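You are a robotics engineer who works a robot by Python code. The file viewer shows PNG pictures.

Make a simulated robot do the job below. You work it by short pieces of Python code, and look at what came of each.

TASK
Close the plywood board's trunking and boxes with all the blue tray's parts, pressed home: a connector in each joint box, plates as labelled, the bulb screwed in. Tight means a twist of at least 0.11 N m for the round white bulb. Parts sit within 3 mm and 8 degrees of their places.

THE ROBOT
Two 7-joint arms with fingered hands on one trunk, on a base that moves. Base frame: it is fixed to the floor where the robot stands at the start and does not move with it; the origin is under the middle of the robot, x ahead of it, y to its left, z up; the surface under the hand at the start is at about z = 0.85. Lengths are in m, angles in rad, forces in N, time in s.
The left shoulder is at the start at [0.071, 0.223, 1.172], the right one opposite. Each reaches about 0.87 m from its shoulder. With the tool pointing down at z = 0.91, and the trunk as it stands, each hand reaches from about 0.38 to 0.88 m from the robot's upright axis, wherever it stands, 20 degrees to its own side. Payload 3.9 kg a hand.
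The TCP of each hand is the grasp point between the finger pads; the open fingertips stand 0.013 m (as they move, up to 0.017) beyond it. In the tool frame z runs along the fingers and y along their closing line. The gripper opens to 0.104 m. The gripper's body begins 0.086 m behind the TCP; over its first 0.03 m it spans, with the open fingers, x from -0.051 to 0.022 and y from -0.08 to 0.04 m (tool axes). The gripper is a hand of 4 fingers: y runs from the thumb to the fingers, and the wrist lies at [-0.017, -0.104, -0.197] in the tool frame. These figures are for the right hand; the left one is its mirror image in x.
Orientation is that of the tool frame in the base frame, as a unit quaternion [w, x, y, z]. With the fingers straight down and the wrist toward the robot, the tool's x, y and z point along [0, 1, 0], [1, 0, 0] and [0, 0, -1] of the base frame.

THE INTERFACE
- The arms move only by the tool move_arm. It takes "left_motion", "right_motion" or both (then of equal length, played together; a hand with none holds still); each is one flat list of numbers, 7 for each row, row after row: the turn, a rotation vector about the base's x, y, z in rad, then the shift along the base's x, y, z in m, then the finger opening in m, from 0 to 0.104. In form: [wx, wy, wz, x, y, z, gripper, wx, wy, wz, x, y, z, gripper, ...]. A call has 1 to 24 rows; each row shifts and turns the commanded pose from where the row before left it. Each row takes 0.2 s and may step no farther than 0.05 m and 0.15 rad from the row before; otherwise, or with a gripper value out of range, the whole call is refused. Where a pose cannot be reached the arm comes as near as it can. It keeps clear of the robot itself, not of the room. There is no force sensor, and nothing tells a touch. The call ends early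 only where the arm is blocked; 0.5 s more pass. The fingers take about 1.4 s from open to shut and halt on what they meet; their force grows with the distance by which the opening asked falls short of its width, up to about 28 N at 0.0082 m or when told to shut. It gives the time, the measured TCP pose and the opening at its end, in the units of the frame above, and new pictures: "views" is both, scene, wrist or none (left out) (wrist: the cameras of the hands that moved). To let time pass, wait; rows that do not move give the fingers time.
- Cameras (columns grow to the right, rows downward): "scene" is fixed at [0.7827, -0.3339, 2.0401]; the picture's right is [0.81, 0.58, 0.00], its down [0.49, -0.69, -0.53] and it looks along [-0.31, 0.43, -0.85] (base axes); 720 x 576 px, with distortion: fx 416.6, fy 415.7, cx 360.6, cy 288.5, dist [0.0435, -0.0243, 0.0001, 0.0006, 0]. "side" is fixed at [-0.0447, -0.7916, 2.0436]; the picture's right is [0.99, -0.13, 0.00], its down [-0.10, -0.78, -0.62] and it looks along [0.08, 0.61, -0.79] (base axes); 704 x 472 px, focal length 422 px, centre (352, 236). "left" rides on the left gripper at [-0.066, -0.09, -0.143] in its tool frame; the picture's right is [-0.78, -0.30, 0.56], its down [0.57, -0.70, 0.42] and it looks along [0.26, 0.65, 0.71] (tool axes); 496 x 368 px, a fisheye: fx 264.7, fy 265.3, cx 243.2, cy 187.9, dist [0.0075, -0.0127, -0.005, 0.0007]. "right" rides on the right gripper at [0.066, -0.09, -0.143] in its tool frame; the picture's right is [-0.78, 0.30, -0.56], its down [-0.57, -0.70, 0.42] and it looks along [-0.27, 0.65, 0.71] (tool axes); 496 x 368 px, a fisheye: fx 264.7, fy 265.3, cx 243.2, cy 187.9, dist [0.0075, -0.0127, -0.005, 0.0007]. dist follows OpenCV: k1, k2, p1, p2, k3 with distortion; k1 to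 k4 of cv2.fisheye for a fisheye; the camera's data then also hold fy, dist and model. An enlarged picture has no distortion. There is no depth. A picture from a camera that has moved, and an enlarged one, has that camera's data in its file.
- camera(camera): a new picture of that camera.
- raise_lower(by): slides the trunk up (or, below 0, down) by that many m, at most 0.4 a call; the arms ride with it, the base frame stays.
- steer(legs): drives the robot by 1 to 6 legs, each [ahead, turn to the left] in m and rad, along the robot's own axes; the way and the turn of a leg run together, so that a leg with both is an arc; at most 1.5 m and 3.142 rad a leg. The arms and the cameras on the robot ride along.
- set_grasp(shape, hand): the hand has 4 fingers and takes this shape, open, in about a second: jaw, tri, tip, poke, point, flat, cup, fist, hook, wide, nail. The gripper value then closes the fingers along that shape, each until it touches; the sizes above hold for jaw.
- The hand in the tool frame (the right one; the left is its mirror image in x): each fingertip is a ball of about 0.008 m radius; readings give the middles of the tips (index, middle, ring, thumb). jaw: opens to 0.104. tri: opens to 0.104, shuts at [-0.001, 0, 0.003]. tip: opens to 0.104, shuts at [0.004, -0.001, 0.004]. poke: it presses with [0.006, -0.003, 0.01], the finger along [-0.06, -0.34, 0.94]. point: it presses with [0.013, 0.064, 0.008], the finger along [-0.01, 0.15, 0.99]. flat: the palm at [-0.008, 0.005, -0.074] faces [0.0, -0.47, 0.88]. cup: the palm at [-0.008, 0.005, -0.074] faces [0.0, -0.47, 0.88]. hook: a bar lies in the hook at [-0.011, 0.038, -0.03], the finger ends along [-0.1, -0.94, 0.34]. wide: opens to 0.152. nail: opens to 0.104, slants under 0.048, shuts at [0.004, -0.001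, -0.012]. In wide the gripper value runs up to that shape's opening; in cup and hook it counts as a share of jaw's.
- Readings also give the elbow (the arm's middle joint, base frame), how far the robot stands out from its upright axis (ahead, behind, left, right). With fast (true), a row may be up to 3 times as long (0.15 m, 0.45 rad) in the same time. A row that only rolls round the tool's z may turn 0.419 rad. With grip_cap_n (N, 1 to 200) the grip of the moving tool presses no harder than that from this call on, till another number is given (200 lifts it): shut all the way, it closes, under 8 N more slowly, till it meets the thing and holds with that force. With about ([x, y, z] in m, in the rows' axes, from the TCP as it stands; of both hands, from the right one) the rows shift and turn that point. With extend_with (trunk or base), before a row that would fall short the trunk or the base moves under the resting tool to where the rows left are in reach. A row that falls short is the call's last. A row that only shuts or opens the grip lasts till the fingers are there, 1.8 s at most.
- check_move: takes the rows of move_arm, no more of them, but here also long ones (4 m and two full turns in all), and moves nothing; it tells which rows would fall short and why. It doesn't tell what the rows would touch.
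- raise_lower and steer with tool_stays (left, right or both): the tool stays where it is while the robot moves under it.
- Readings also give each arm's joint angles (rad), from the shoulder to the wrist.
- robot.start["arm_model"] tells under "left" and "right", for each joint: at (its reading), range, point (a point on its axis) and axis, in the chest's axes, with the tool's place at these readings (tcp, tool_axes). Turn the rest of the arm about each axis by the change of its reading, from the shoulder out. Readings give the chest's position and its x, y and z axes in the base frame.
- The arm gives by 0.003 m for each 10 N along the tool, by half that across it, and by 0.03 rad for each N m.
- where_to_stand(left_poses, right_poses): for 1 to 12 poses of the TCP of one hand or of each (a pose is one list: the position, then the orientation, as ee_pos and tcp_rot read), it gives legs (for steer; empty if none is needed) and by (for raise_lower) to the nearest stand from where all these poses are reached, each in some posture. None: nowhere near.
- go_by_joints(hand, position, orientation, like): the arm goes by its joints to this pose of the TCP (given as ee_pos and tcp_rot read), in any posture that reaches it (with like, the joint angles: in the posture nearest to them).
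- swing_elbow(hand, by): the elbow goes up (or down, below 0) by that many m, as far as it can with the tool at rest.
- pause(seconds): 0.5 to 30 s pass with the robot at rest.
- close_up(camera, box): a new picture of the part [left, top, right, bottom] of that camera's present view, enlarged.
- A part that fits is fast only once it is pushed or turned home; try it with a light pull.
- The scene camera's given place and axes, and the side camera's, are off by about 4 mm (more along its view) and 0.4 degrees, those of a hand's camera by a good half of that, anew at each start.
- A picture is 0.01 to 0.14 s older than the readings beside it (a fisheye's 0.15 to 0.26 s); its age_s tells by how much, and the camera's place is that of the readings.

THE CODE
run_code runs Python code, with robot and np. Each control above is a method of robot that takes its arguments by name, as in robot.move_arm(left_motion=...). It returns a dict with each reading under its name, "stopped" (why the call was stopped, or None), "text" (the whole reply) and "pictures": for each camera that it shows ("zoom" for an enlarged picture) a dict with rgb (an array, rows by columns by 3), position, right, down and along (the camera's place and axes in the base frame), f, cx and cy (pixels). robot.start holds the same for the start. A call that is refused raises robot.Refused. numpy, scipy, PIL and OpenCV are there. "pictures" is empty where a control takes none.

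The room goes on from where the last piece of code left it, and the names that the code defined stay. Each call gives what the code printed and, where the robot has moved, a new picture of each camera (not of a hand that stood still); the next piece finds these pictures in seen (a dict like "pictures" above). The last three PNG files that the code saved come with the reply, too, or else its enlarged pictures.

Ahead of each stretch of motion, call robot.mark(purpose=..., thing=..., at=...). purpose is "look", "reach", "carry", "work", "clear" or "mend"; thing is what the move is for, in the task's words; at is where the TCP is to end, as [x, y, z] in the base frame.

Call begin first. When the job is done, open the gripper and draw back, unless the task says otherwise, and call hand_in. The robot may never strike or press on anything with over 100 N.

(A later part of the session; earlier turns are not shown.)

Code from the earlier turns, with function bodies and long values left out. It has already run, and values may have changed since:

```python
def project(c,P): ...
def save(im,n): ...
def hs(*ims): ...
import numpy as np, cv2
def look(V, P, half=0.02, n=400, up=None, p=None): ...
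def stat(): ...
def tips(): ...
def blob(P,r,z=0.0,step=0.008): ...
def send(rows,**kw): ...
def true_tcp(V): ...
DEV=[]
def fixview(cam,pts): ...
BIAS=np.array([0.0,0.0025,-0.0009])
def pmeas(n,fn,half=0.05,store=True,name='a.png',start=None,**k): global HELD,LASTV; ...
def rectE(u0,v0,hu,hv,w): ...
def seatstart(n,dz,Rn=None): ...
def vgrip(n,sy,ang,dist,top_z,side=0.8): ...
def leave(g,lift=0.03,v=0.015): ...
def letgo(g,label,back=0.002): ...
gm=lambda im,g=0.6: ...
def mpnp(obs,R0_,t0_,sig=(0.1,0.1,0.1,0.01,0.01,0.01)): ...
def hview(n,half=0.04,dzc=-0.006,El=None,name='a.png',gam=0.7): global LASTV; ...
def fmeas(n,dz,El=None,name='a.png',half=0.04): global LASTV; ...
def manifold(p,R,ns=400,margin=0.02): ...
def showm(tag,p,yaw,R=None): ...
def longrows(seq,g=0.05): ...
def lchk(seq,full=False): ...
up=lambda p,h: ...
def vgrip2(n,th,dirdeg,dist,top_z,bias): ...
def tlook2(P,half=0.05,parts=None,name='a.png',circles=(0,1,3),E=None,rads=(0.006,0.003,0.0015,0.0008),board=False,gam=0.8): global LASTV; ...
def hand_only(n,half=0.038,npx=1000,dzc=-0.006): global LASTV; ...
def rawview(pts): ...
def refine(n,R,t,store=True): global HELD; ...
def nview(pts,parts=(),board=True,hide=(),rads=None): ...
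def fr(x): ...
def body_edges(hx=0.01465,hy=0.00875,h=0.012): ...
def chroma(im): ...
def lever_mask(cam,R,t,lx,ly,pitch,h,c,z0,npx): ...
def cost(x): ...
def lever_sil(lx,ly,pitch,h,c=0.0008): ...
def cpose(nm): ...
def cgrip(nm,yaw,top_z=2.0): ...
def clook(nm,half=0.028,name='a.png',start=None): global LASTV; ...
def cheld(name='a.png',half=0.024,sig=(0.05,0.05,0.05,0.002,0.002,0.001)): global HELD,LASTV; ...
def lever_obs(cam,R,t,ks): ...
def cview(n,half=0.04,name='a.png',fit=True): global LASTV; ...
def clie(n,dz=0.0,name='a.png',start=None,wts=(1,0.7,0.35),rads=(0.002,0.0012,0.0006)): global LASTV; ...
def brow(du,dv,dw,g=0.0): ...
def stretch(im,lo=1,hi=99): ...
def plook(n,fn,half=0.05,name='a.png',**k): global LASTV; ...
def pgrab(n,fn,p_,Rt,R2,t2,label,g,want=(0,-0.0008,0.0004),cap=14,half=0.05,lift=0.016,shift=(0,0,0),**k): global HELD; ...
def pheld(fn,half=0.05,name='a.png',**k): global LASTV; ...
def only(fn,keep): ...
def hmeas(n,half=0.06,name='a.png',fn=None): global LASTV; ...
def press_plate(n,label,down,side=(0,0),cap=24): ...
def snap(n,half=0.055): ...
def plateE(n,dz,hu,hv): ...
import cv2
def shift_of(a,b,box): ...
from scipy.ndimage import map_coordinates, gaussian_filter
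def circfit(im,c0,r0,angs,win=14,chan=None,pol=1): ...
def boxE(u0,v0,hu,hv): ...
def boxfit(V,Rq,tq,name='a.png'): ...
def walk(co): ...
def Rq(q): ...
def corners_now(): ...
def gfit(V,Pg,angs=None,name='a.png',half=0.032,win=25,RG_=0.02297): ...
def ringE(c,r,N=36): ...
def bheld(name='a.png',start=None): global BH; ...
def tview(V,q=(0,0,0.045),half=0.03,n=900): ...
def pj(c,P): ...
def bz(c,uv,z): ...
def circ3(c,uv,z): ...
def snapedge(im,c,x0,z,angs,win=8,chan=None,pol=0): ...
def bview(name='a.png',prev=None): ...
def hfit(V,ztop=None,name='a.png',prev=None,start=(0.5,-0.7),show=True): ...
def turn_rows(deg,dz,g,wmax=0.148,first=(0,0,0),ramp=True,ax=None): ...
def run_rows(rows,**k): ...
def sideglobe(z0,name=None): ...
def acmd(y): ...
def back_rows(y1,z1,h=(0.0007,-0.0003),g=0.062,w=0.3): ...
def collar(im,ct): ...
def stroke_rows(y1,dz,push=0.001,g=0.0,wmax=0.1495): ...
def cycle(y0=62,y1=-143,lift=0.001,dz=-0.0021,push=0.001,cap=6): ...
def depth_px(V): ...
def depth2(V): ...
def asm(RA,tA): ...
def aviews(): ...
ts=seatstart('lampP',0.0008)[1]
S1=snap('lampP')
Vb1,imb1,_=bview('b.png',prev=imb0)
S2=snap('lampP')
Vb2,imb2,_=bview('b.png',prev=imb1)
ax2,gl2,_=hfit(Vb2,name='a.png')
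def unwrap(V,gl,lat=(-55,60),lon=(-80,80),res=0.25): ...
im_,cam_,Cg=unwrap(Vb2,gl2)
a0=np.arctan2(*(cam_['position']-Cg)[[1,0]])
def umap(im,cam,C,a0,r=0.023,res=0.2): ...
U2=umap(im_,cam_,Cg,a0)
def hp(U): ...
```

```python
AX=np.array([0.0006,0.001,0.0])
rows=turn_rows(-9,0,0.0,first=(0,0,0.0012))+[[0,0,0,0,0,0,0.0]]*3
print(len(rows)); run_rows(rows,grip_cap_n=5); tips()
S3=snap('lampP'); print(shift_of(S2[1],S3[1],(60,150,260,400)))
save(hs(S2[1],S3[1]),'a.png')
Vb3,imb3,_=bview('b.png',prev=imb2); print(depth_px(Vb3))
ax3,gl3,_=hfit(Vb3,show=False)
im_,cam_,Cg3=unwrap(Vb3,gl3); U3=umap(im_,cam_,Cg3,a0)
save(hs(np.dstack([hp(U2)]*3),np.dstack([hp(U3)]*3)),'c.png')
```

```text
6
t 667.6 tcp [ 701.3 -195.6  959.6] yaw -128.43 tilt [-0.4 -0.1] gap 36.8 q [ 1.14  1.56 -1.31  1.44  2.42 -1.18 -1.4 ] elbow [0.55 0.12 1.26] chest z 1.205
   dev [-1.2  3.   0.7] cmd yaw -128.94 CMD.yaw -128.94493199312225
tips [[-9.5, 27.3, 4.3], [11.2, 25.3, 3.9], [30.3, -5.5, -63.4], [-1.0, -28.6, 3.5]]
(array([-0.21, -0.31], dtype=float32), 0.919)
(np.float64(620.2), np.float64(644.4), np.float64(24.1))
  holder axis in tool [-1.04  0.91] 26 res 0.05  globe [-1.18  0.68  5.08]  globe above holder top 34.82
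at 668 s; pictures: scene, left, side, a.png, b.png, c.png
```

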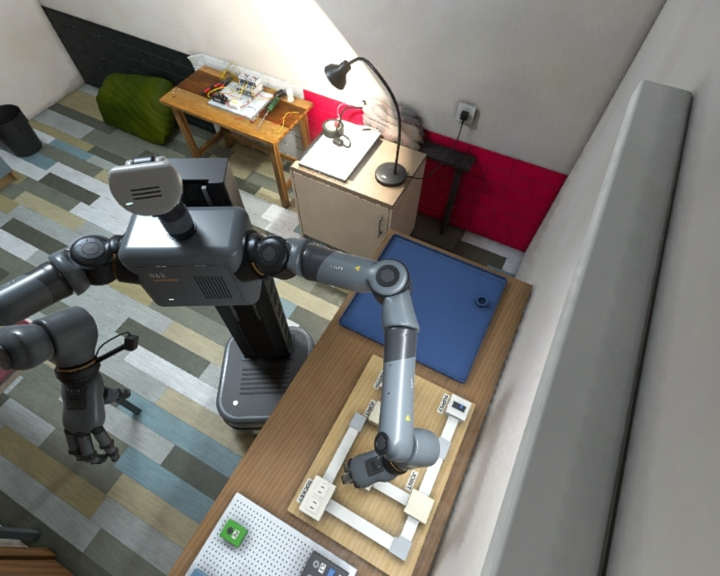

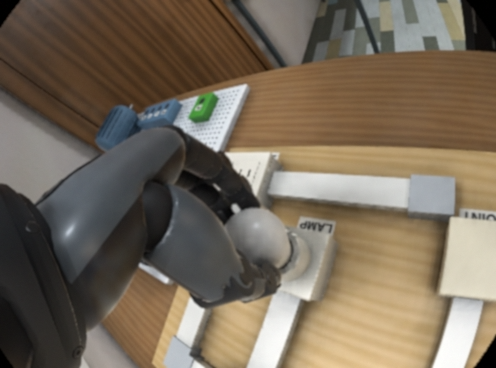

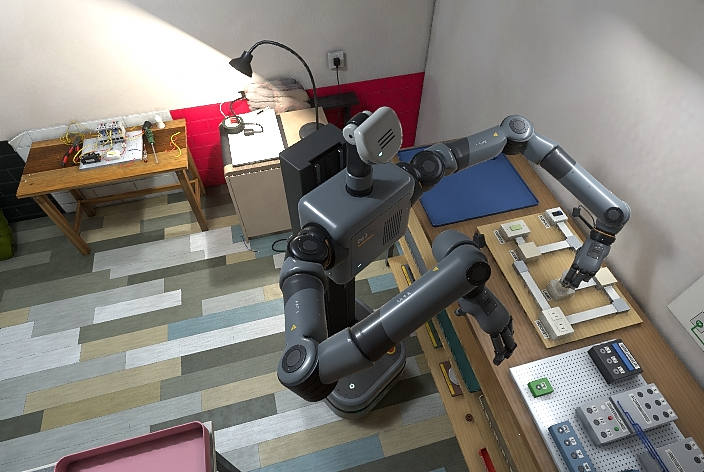

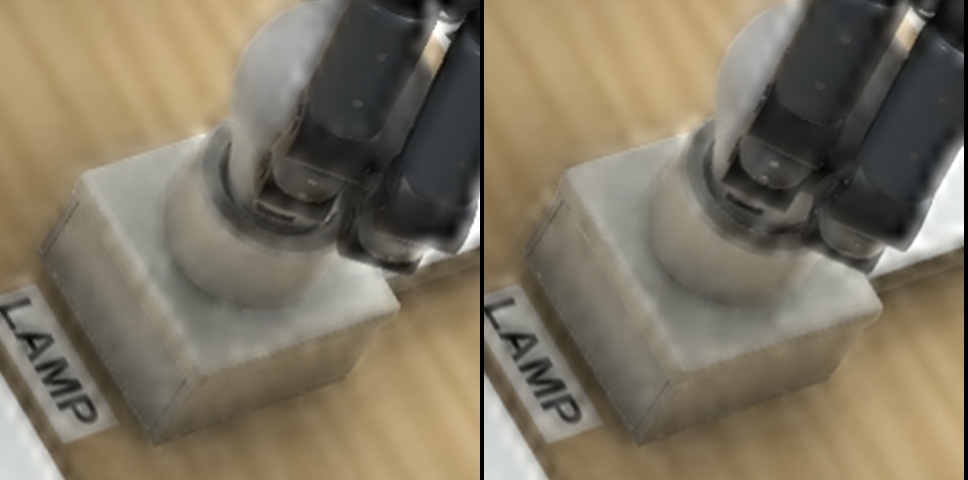

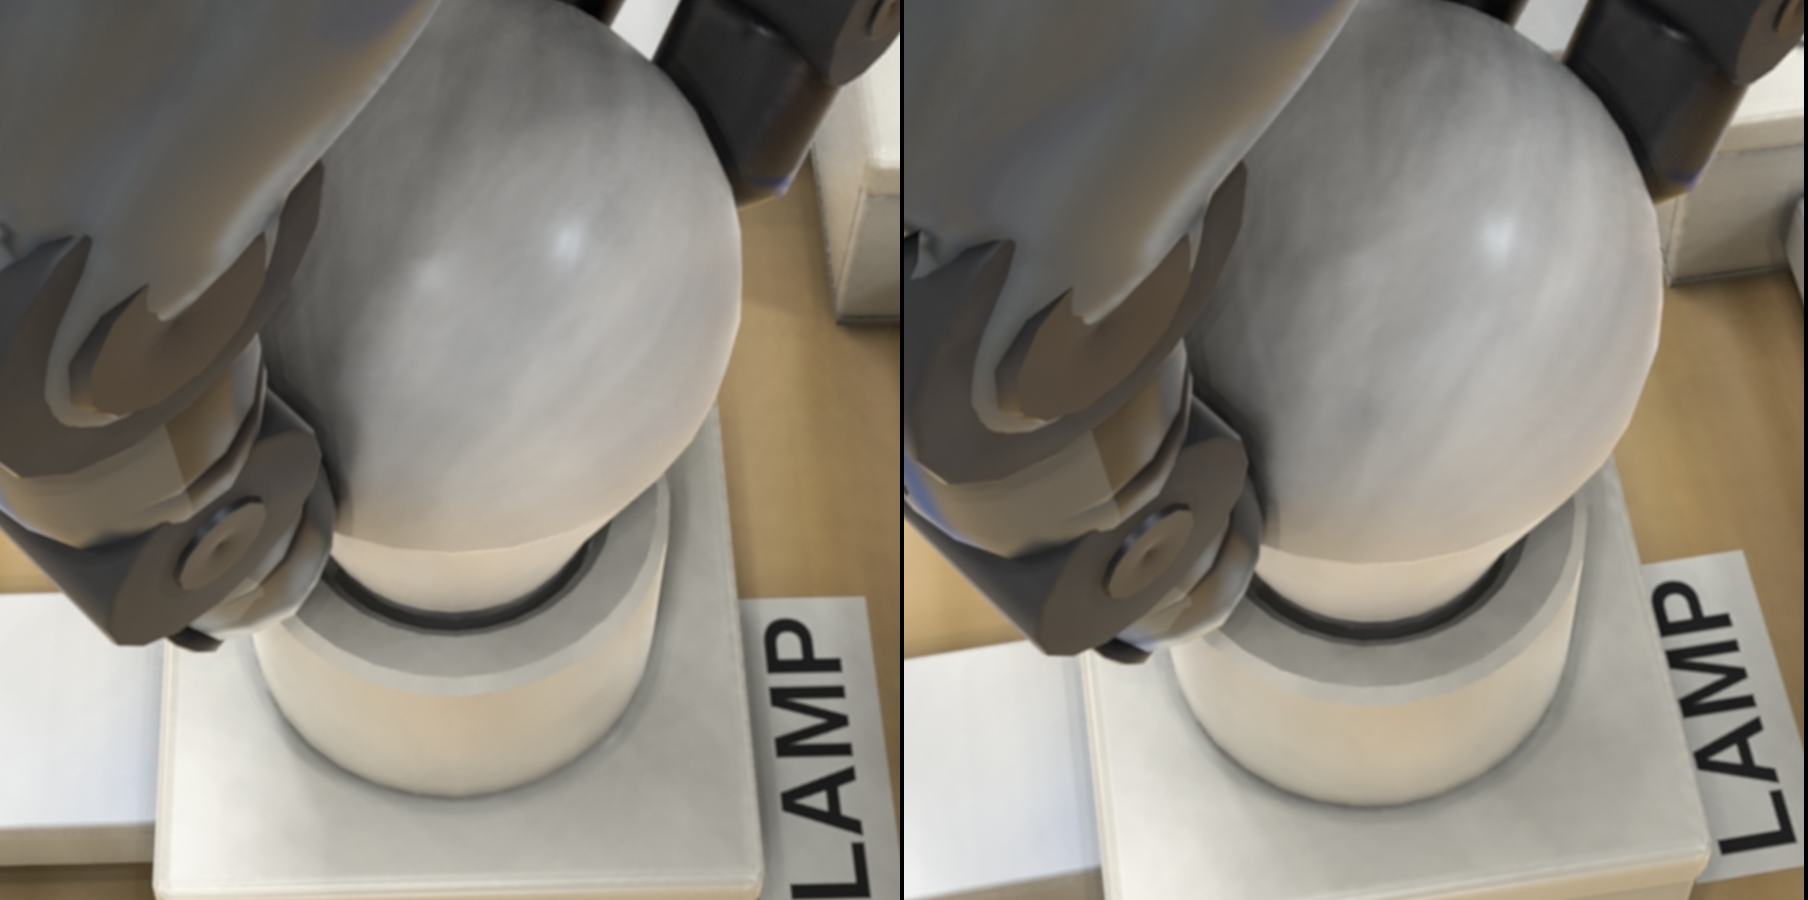

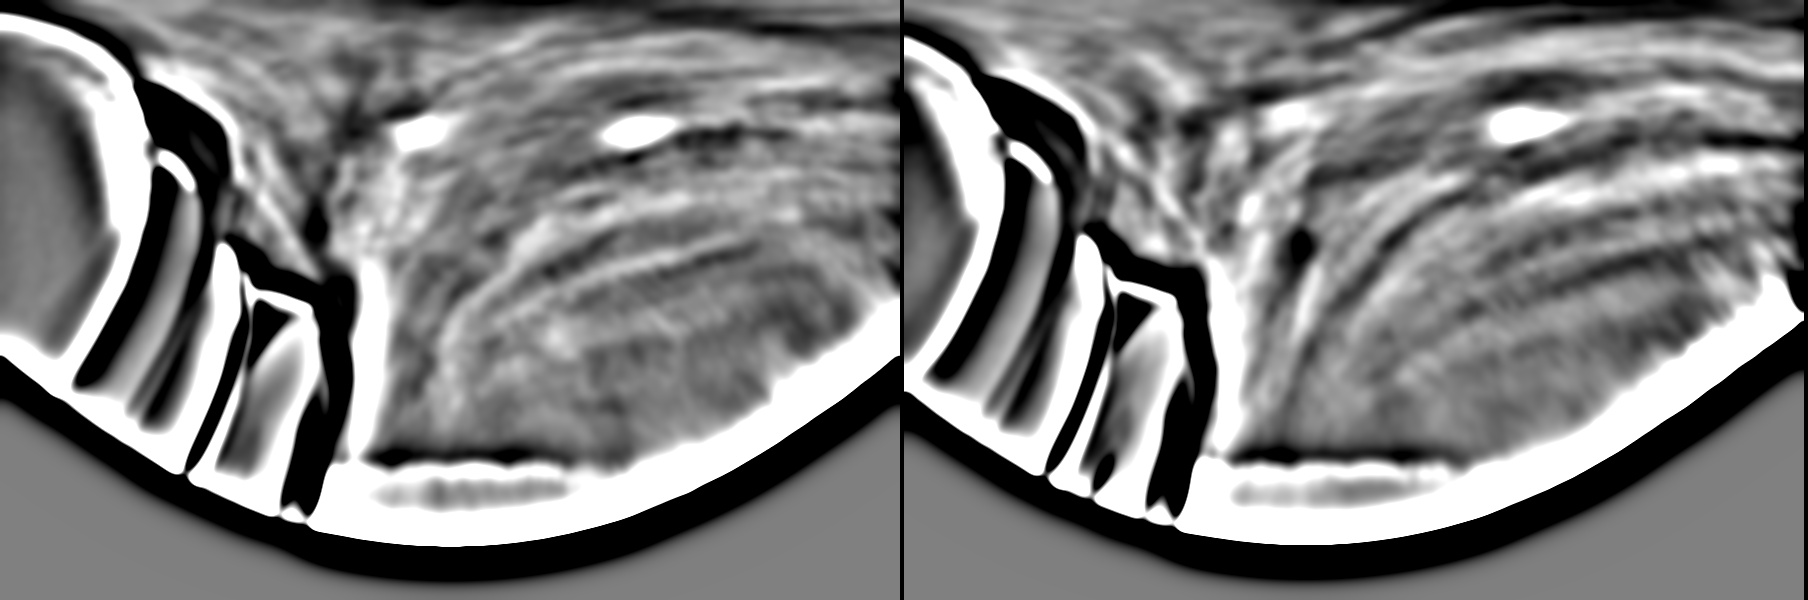

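```python
print('plate',shift_of(S2[1],S3[1],(50,160,160,380)),shift_of(S2[1],S3[1],(170,300,400,420)))
def sil(V,gl,n=1400):
    ig,cg=tview(V,gl,0.028,n); g=gaussian_filter(ig.astype(float),(1.2,1.2,0))
    c=np.array([cg['cx'],cg['cy']]); D=np.linalg.norm(gl-cg['position']); r0=cg['f']*0.023/np.sqrt(D*D-0.023**2)
    th=np.radians(np.arange(-100,125,0.25)); rr=r0+np.arange(-22,22,0.25)
    X=c[0]+np.cos(th)[:,None]*rr; Y=c[1]+np.sin(th)[:,None]*rr
    P=cv2.remap(g.astype(np.float32),X.astype(np.float32),Y.astype(np.float32),cv2.INTER_CUBIC)
    return ig,cg,th,rr,P,r0
o2=sil(Vb2,gl2); o3=sil(Vb3,gl3)
def pim(o): 
    P=o[4]; return cv2.resize(np.clip(P,0,255).astype(np.uint8).transpose(1,0,2),(1800,400))
save(np.vstack([pim(o2),np.zeros((6,1800,3),np.uint8),pim(o3)]),'a.png'); print(o2[5])
```

```text
plate (array([ 0.03, -0.02], dtype=float32), 0.986) (array([-0.14, -0.18], dtype=float32), 0.981)
579.535645562396
at 668 s; pictures: a.png
```

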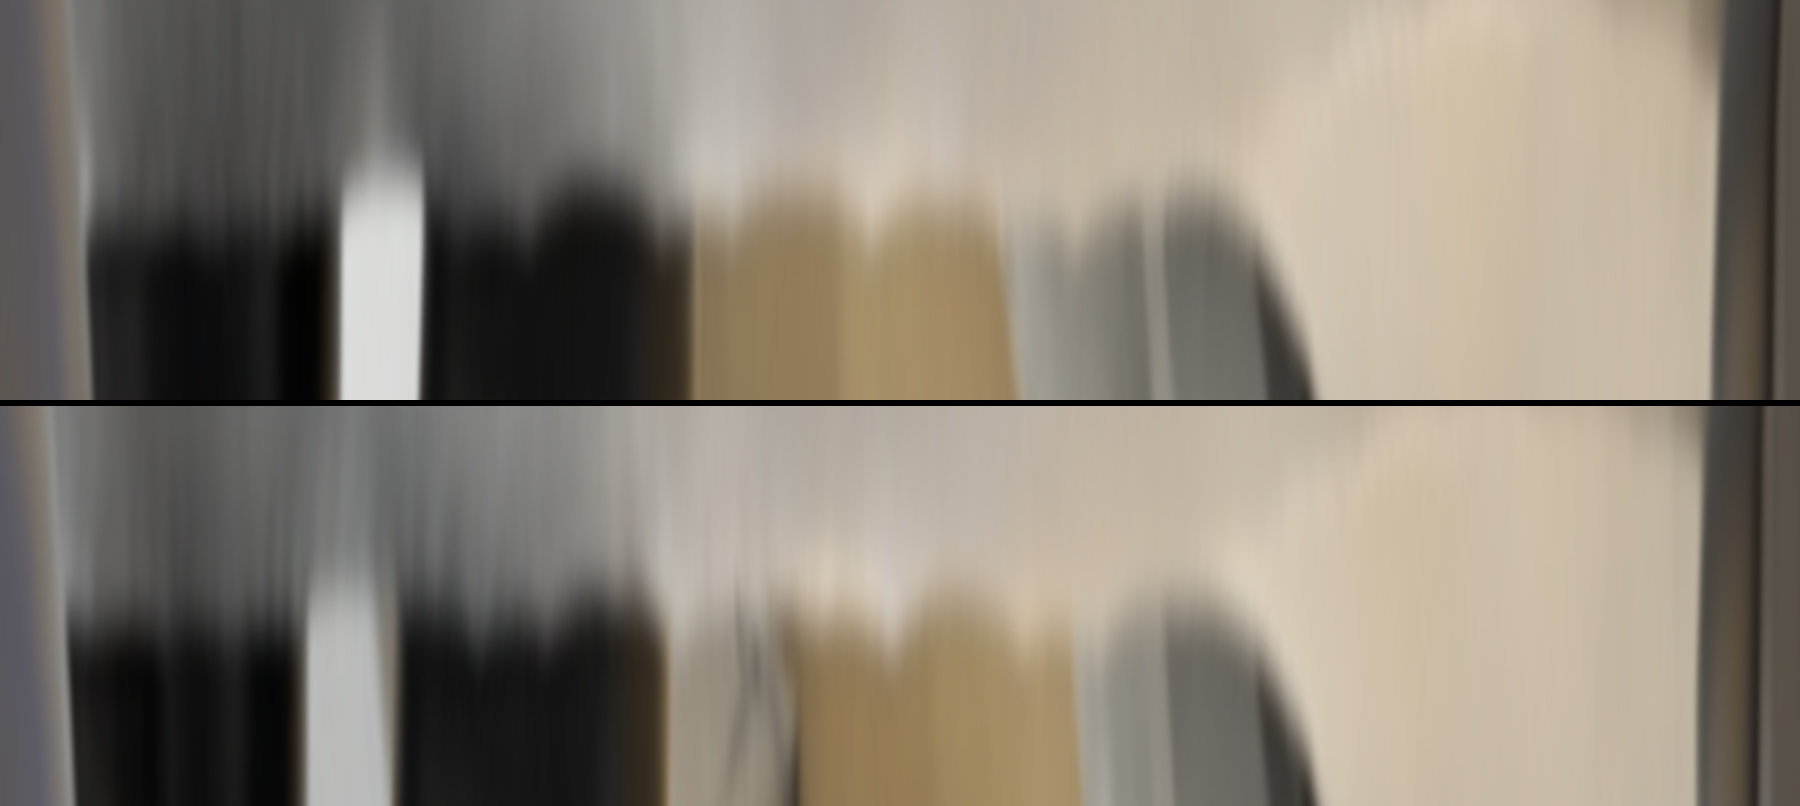

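```python
from scipy.ndimage import gaussian_filter1d, median_filter
from scipy.spatial import ConvexHull
def edge(o):
    ig,cg,th,rr,P,r0=o; G=np.linalg.norm(np.gradient(P,axis=1),axis=2); G=gaussian_filter1d(G,3,axis=1)
    m=(rr>r0-8)&(rr<r0+10); Gm=G[:,m]; k=Gm.argmax(1); st=Gm.max(1)
    w=np.clip(Gm-0.5*st[:,None],0,None); r=(w*rr[m]).sum(1)/w.sum(1)
    ok=(st>0.35)&(th>np.radians(-86))&(th<np.radians(53))
    return th[ok],r[ok],st[ok]
def model(cg,gl,Rw,th,nl,ns,ph,r=0.0231):
    lo=ph+2*np.pi*np.arange(nl)/nl; la=-np.pi/2+np.pi*np.arange(1,ns)/ns
    LO,LA=np.meshgrid(lo,la); Pw=r*np.stack([np.cos(LA)*np.cos(LO),np.cos(LA)*np.sin(LO),np.sin(LA)],-1).reshape(-1,3)
    Pt=gl+Pw@Rw   # world -> tool
    d=Pt-cg['position']; z=d@cg['along']; uv=np.stack([d@cg['right'],d@cg['down']],1)/z[:,None]*cg['f']
    H=ConvexHull(uv); eq=H.equations; u=np.stack([np.cos(th),np.sin(th)],1); den=u@eq[:,:2].T
    t=np.where(den>1e-6,-eq[:,2]/np.maximum(den,1e-6),1e9); return t.min(1)
def score(o,e,V,gl,nl,ns,ph):
    th,r,st=e; Rw=true_tcp(V)[1]; m=model(o[1],gl,Rw,th,nl,ns,ph); res=r-m
    A=np.stack([np.ones_like(th),np.cos(th),np.sin(th),np.cos(2*th),np.sin(2*th)],1); res=res-A@np.linalg.lstsq(A,res,rcond=None)[0]
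    return np.mean(np.minimum(np.abs(res),1.5))
e2=edge(o2); e3=edge(o3); print(len(e2[0]),len(e3[0]))
out=[]
for nl in (16,20,24,28,32,36,40,48):
    for ns in (8,10,12,14,16,18,20,24,32):
        phs=np.arange(0,360/nl,1.0)
        s2=[score(o2,e2,Vb2,gl2,nl,ns,np.radians(p)) for p in phs]; s3=[score(o3,e3,Vb3,gl3,nl,ns,np.radians(p)) for p in phs]
        out.append((min(s2)+min(s3),nl,ns,phs[np.argmin(s2)],phs[np.argmin(s3)],min(s2),min(s3)))
for o in sorted(out)[:8]: print(np.round(o,3))
```

```text
555 555
[ 1.238 32.    14.     6.     5.     0.629  0.609]
[ 1.449 40.    14.     0.     8.     0.753  0.696]
[ 1.456 36.    14.     3.     2.     0.752  0.704]
[ 1.49  48.    14.     1.     2.     0.762  0.727]
[ 1.608 28.    14.     8.     9.     0.841  0.767]
[ 1.727 32.    18.     5.     5.     0.861  0.866]
[ 1.757 32.    16.     5.     5.     0.927  0.83 ]
[ 1.758 36.    18.     3.     3.     0.855  0.903]
at 668 s; pictures: none, as the robot has not moved
```

```python
def resid(o,e,V,gl,nl,ns,ph):
    th,r,st=e; Rw=true_tcp(V)[1]; m=model(o[1],gl,Rw,th,nl,ns,ph); res=r-m
    A=np.stack([np.ones_like(th),np.cos(th),np.sin(th),np.cos(2*th),np.sin(2*th)],1); f=A@np.linalg.lstsq(A,res,rcond=None)[0]
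    return th,r,m+f
out=[]
for nl in (24,26,28,30,32,36,40,48,64):
    for ns in (11,12,13,14,15,16,17):
        phs=np.arange(0,360/nl,0.5)
        s2=[score(o2,e2,Vb2,gl2,nl,ns,np.radians(p)) for p in phs]; s3=[score(o3,e3,Vb3,gl3,nl,ns,np.radians(p)) for p in phs]
        out.append((min(s2)+min(s3),nl,ns,phs[np.argmin(s2)],phs[np.argmin(s3)],min(s2),min(s3)))
for o in sorted(out)[:6]: print(np.round(o,3))
b=sorted(out)[0]
img=np.full((800,1600,3),255,np.uint8)
for k,(o,e,V,gl,ph) in enumerate(((o2,e2,Vb2,gl2,b[3]),(o3,e3,Vb3,gl3,b[4]))):
    th,r,m=resid(o,e,V,gl,b[1],b[2],np.radians(ph)); X=(np.degrees(th)+90)*10.5
    for y,c in ((r,(0,0,0)),(m,(255,0,0))):
        cv2.polylines(img,[np.stack([X,200+400*k-(y-o[5])*28],1).astype(np.int32)],False,c,1,cv2.LINE_AA)
save(img,'a.png')
```

```text
[ 1.232 32.    14.     6.5    5.     0.623  0.609]
[ 1.445 40.    14.     0.     8.5    0.753  0.692]
[ 1.456 30.    14.     6.5    6.5    0.788  0.668]
[ 1.456 36.    14.     3.     2.     0.752  0.704]
[ 1.488 48.    14.     1.     2.5    0.762  0.726]
[ 1.49  64.    14.     1.5    4.     0.769  0.721]
at 668 s; pictures: a.png
```

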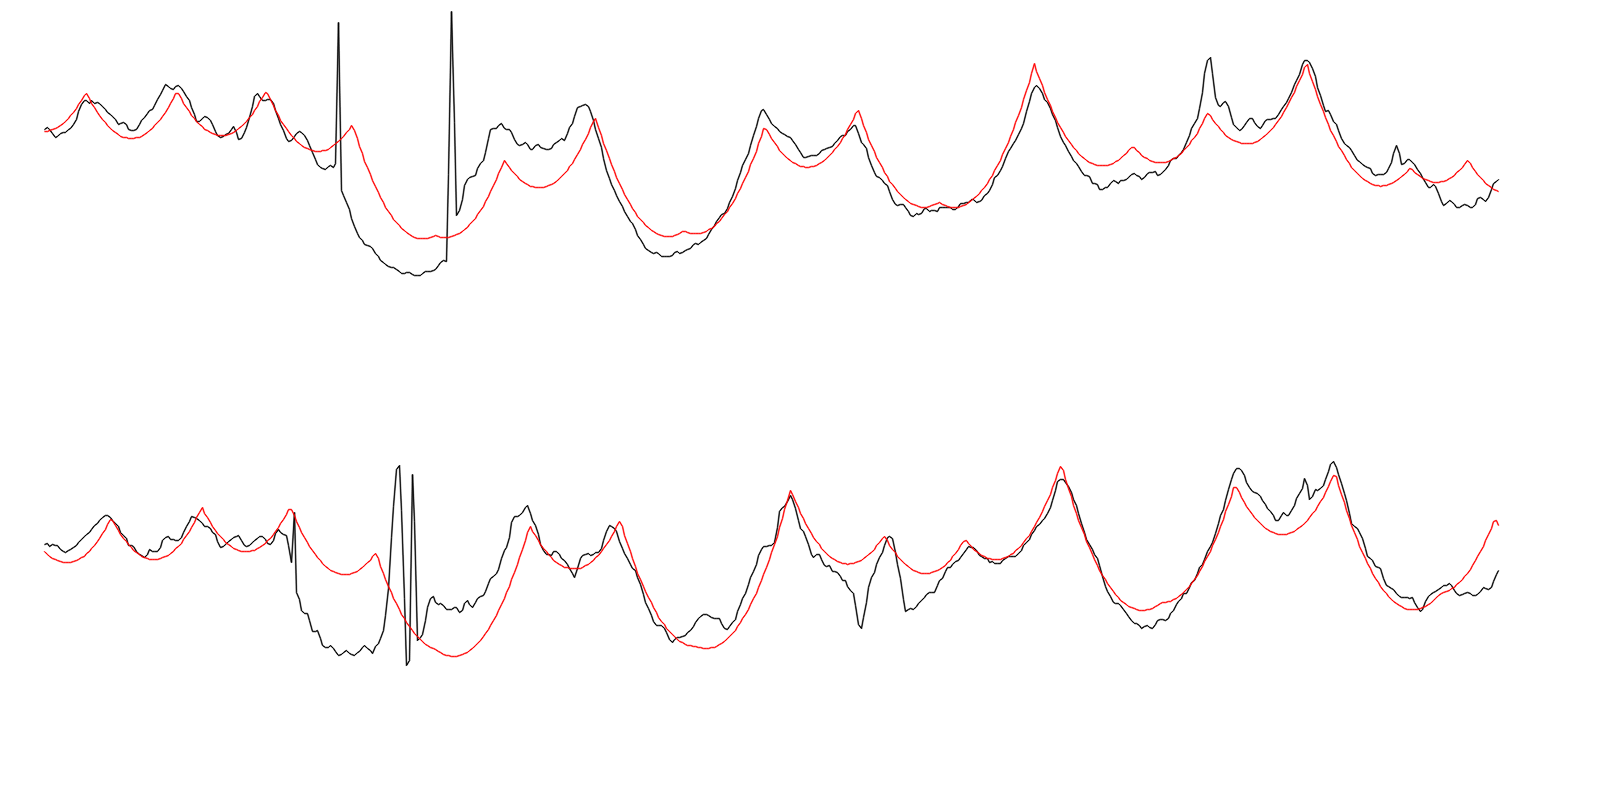

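```python
robot.mark(purpose='work',thing='lamp plate, tried with a light pull',at=[0.7005,-0.195,0.961])
AX=np.array([-0.001,0.0008,0.0])
rows=turn_rows(1.2,0,0.0,first=(-0.0007,0.0005,0.0008),ramp=False)+[[0,0,0,0,0,0.002,0.0]]+[[0,0,0,0,0,0,0.0]]*3
run_rows(rows,grip_cap_n=7); tips()
S4=snap('lampP'); print('plate',shift_of(S2[1],S4[1],(50,160,160,380)),shift_of(S3[1],S4[1],(170,300,400,420)))
save(hs(S3[1],S4[1]),'a.png')
Vb4,imb4,_=bview('b.png',prev=imb3); print(depth_px(Vb4))
ax4,gl4,_=hfit(Vb4,show=False)
def phase(V,gl):
    o=sil(V,gl); e=edge(o); phs=np.arange(0,11.25,0.25); s=[score(o,e,V,gl,32,14,np.radians(p)) for p in phs]; return phs[np.argmin(s)],round(min(s),2),round(max(s),2)
print(phase(Vb2,gl2),phase(Vb3,gl3),phase(Vb4,gl4))
```

```text
t 668.7 tcp [ 700.2 -196.1  960.2] yaw -127.45 tilt [-0.29 -0.14] gap 36.8 q [ 1.14  1.58 -1.31  1.46  2.41 -1.17 -1.39] elbow [0.54 0.12 1.26] chest z 1.205
   dev [-1.6  1.9 -1.5] cmd yaw -127.74 CMD.yaw -127.74493199312226
tips [[-9.5, 27.3, 4.3], [11.2, 25.3, 3.9], [29.6, -4.3, -64.0], [0.2, -28.4, 2.9]]
plate (array([ 0.05, -0.07], dtype=float32), 0.976) (array([-0.04, -0.23], dtype=float32), 0.985)
(np.float64(612.8), np.float64(636.8), np.float64(23.9))
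  holder axis in tool [0.15 1.66] 27 res 0.05  globe [-0.53  0.85  5.04]  globe above holder top 35.46
(np.float64(6.5), np.float64(0.62), np.float64(1.07)) (np.float64(4.75), np.float64(0.61), np.float64(1.02)) (np.float64(4.75), np.float64(0.6), np.float64(1.01))
at 669 s; pictures: scene, side, a.png, b.png
```

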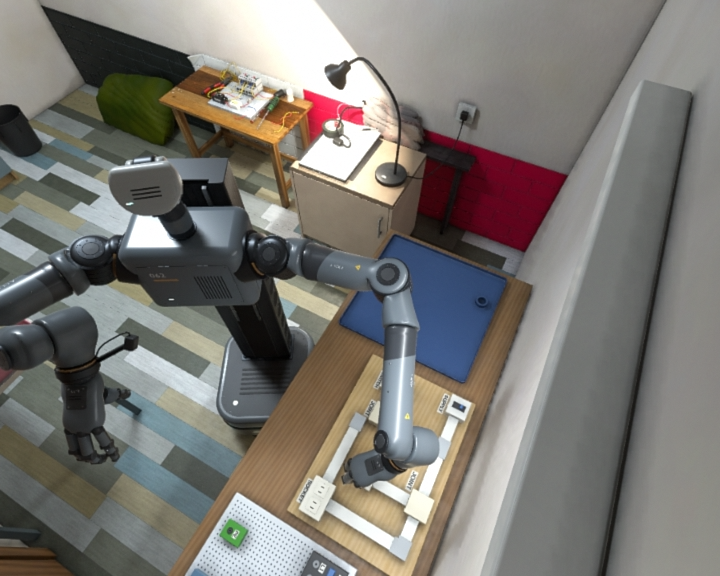

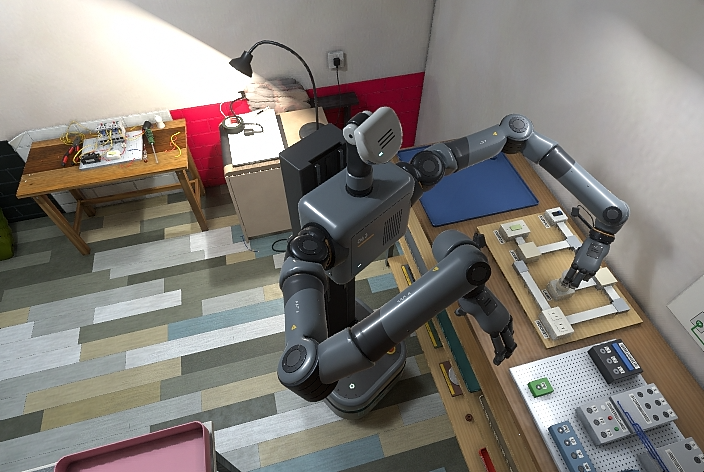

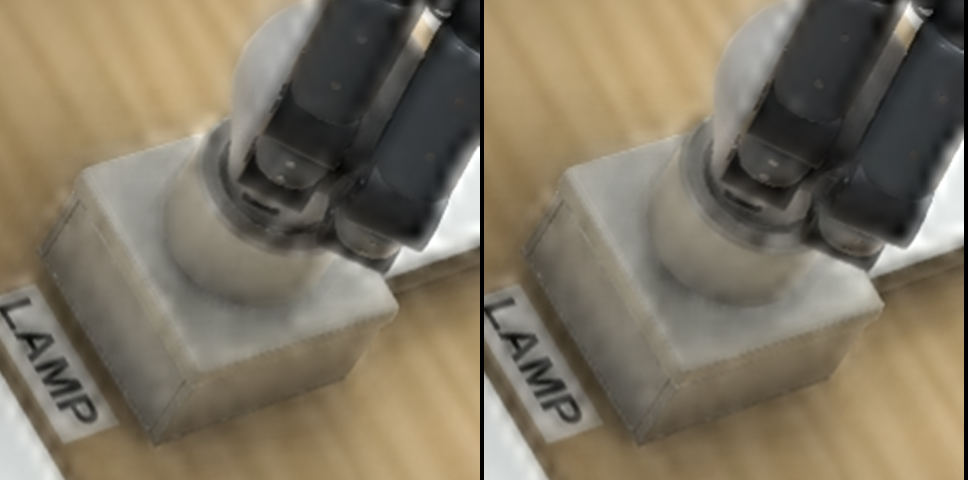

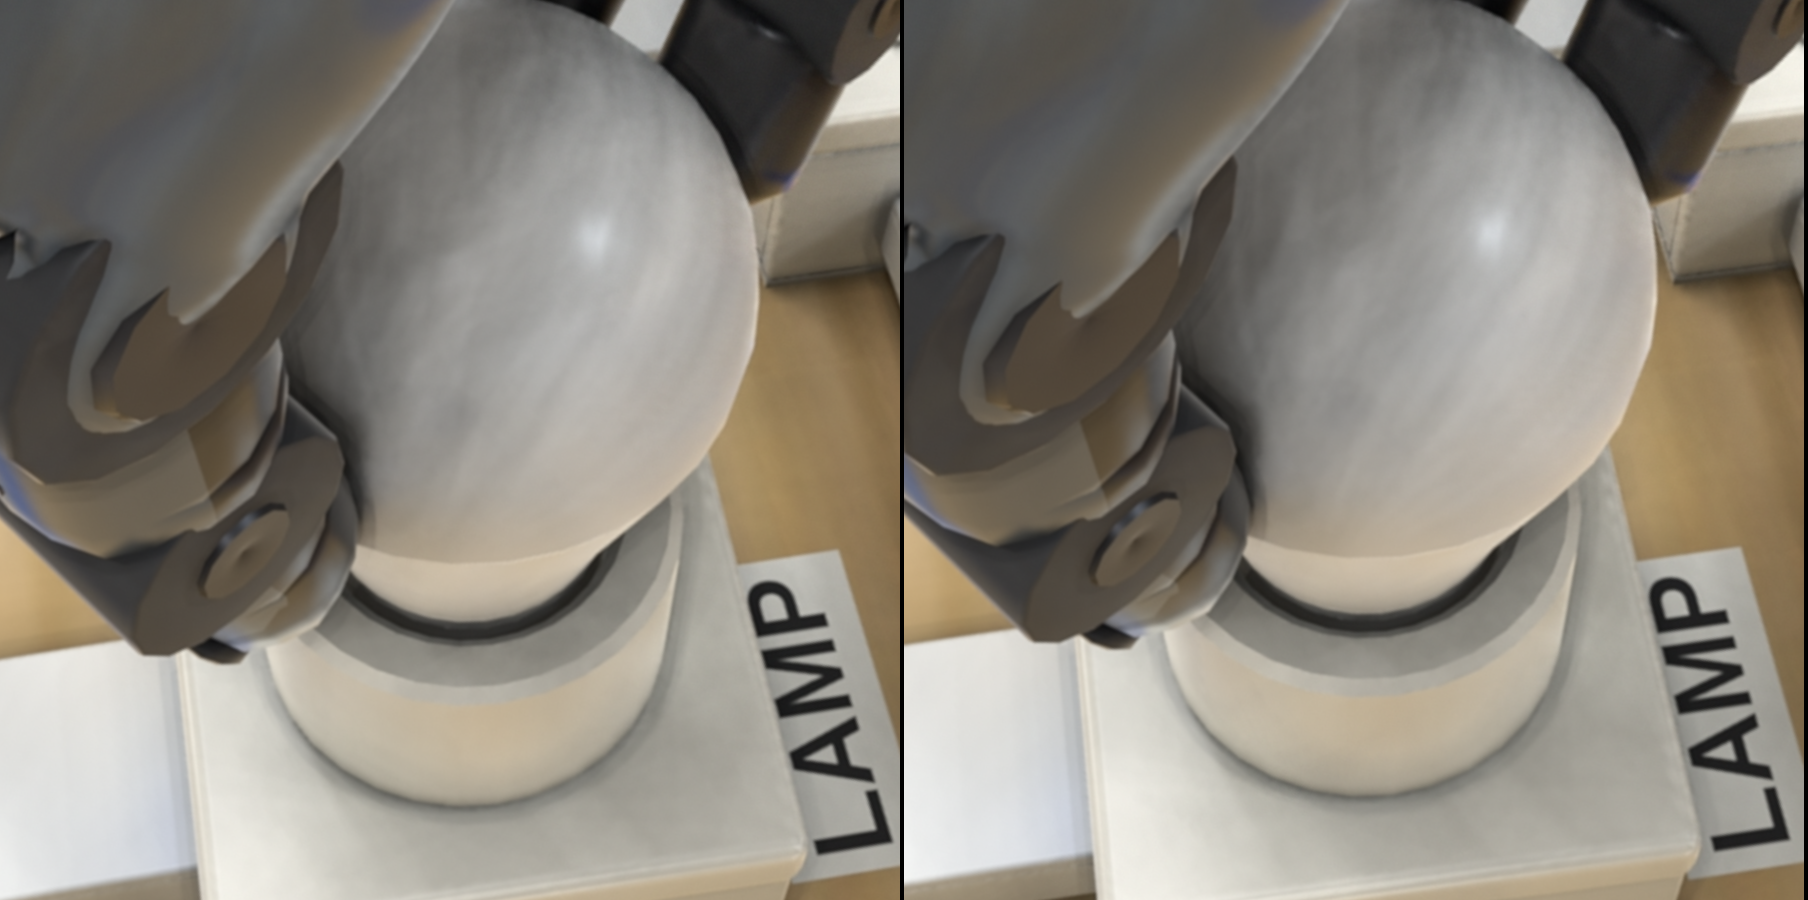

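```python
Vh=rawview(blob(ts,0.07))
im,cam=look(Vh,ts+np.array([0,0,-0.008]),0.05,1200,up=(0,0,1)); save(im,'a.png')
Vsd=fixview('side',blob(ts,0.06)); Vsc=fixview('scene',blob(ts,0.06))
save(hs(look(Vsd,ts+np.array([0,0,-0.006]),0.048,900)[0],look(Vsc,ts,0.06,900)[0]),'b.png')
z=lambda S:cv2.resize(S[1][120:460,20:420],None,fx=2.2,fy=2.2,interpolation=cv2.INTER_CUBIC)
save(np.vstack([hs(z(S1),z(S2)),hs(z(S3),z(S4))]),'c.png')
```

```text
at 669 s; pictures: a.png, b.png, c.png
```

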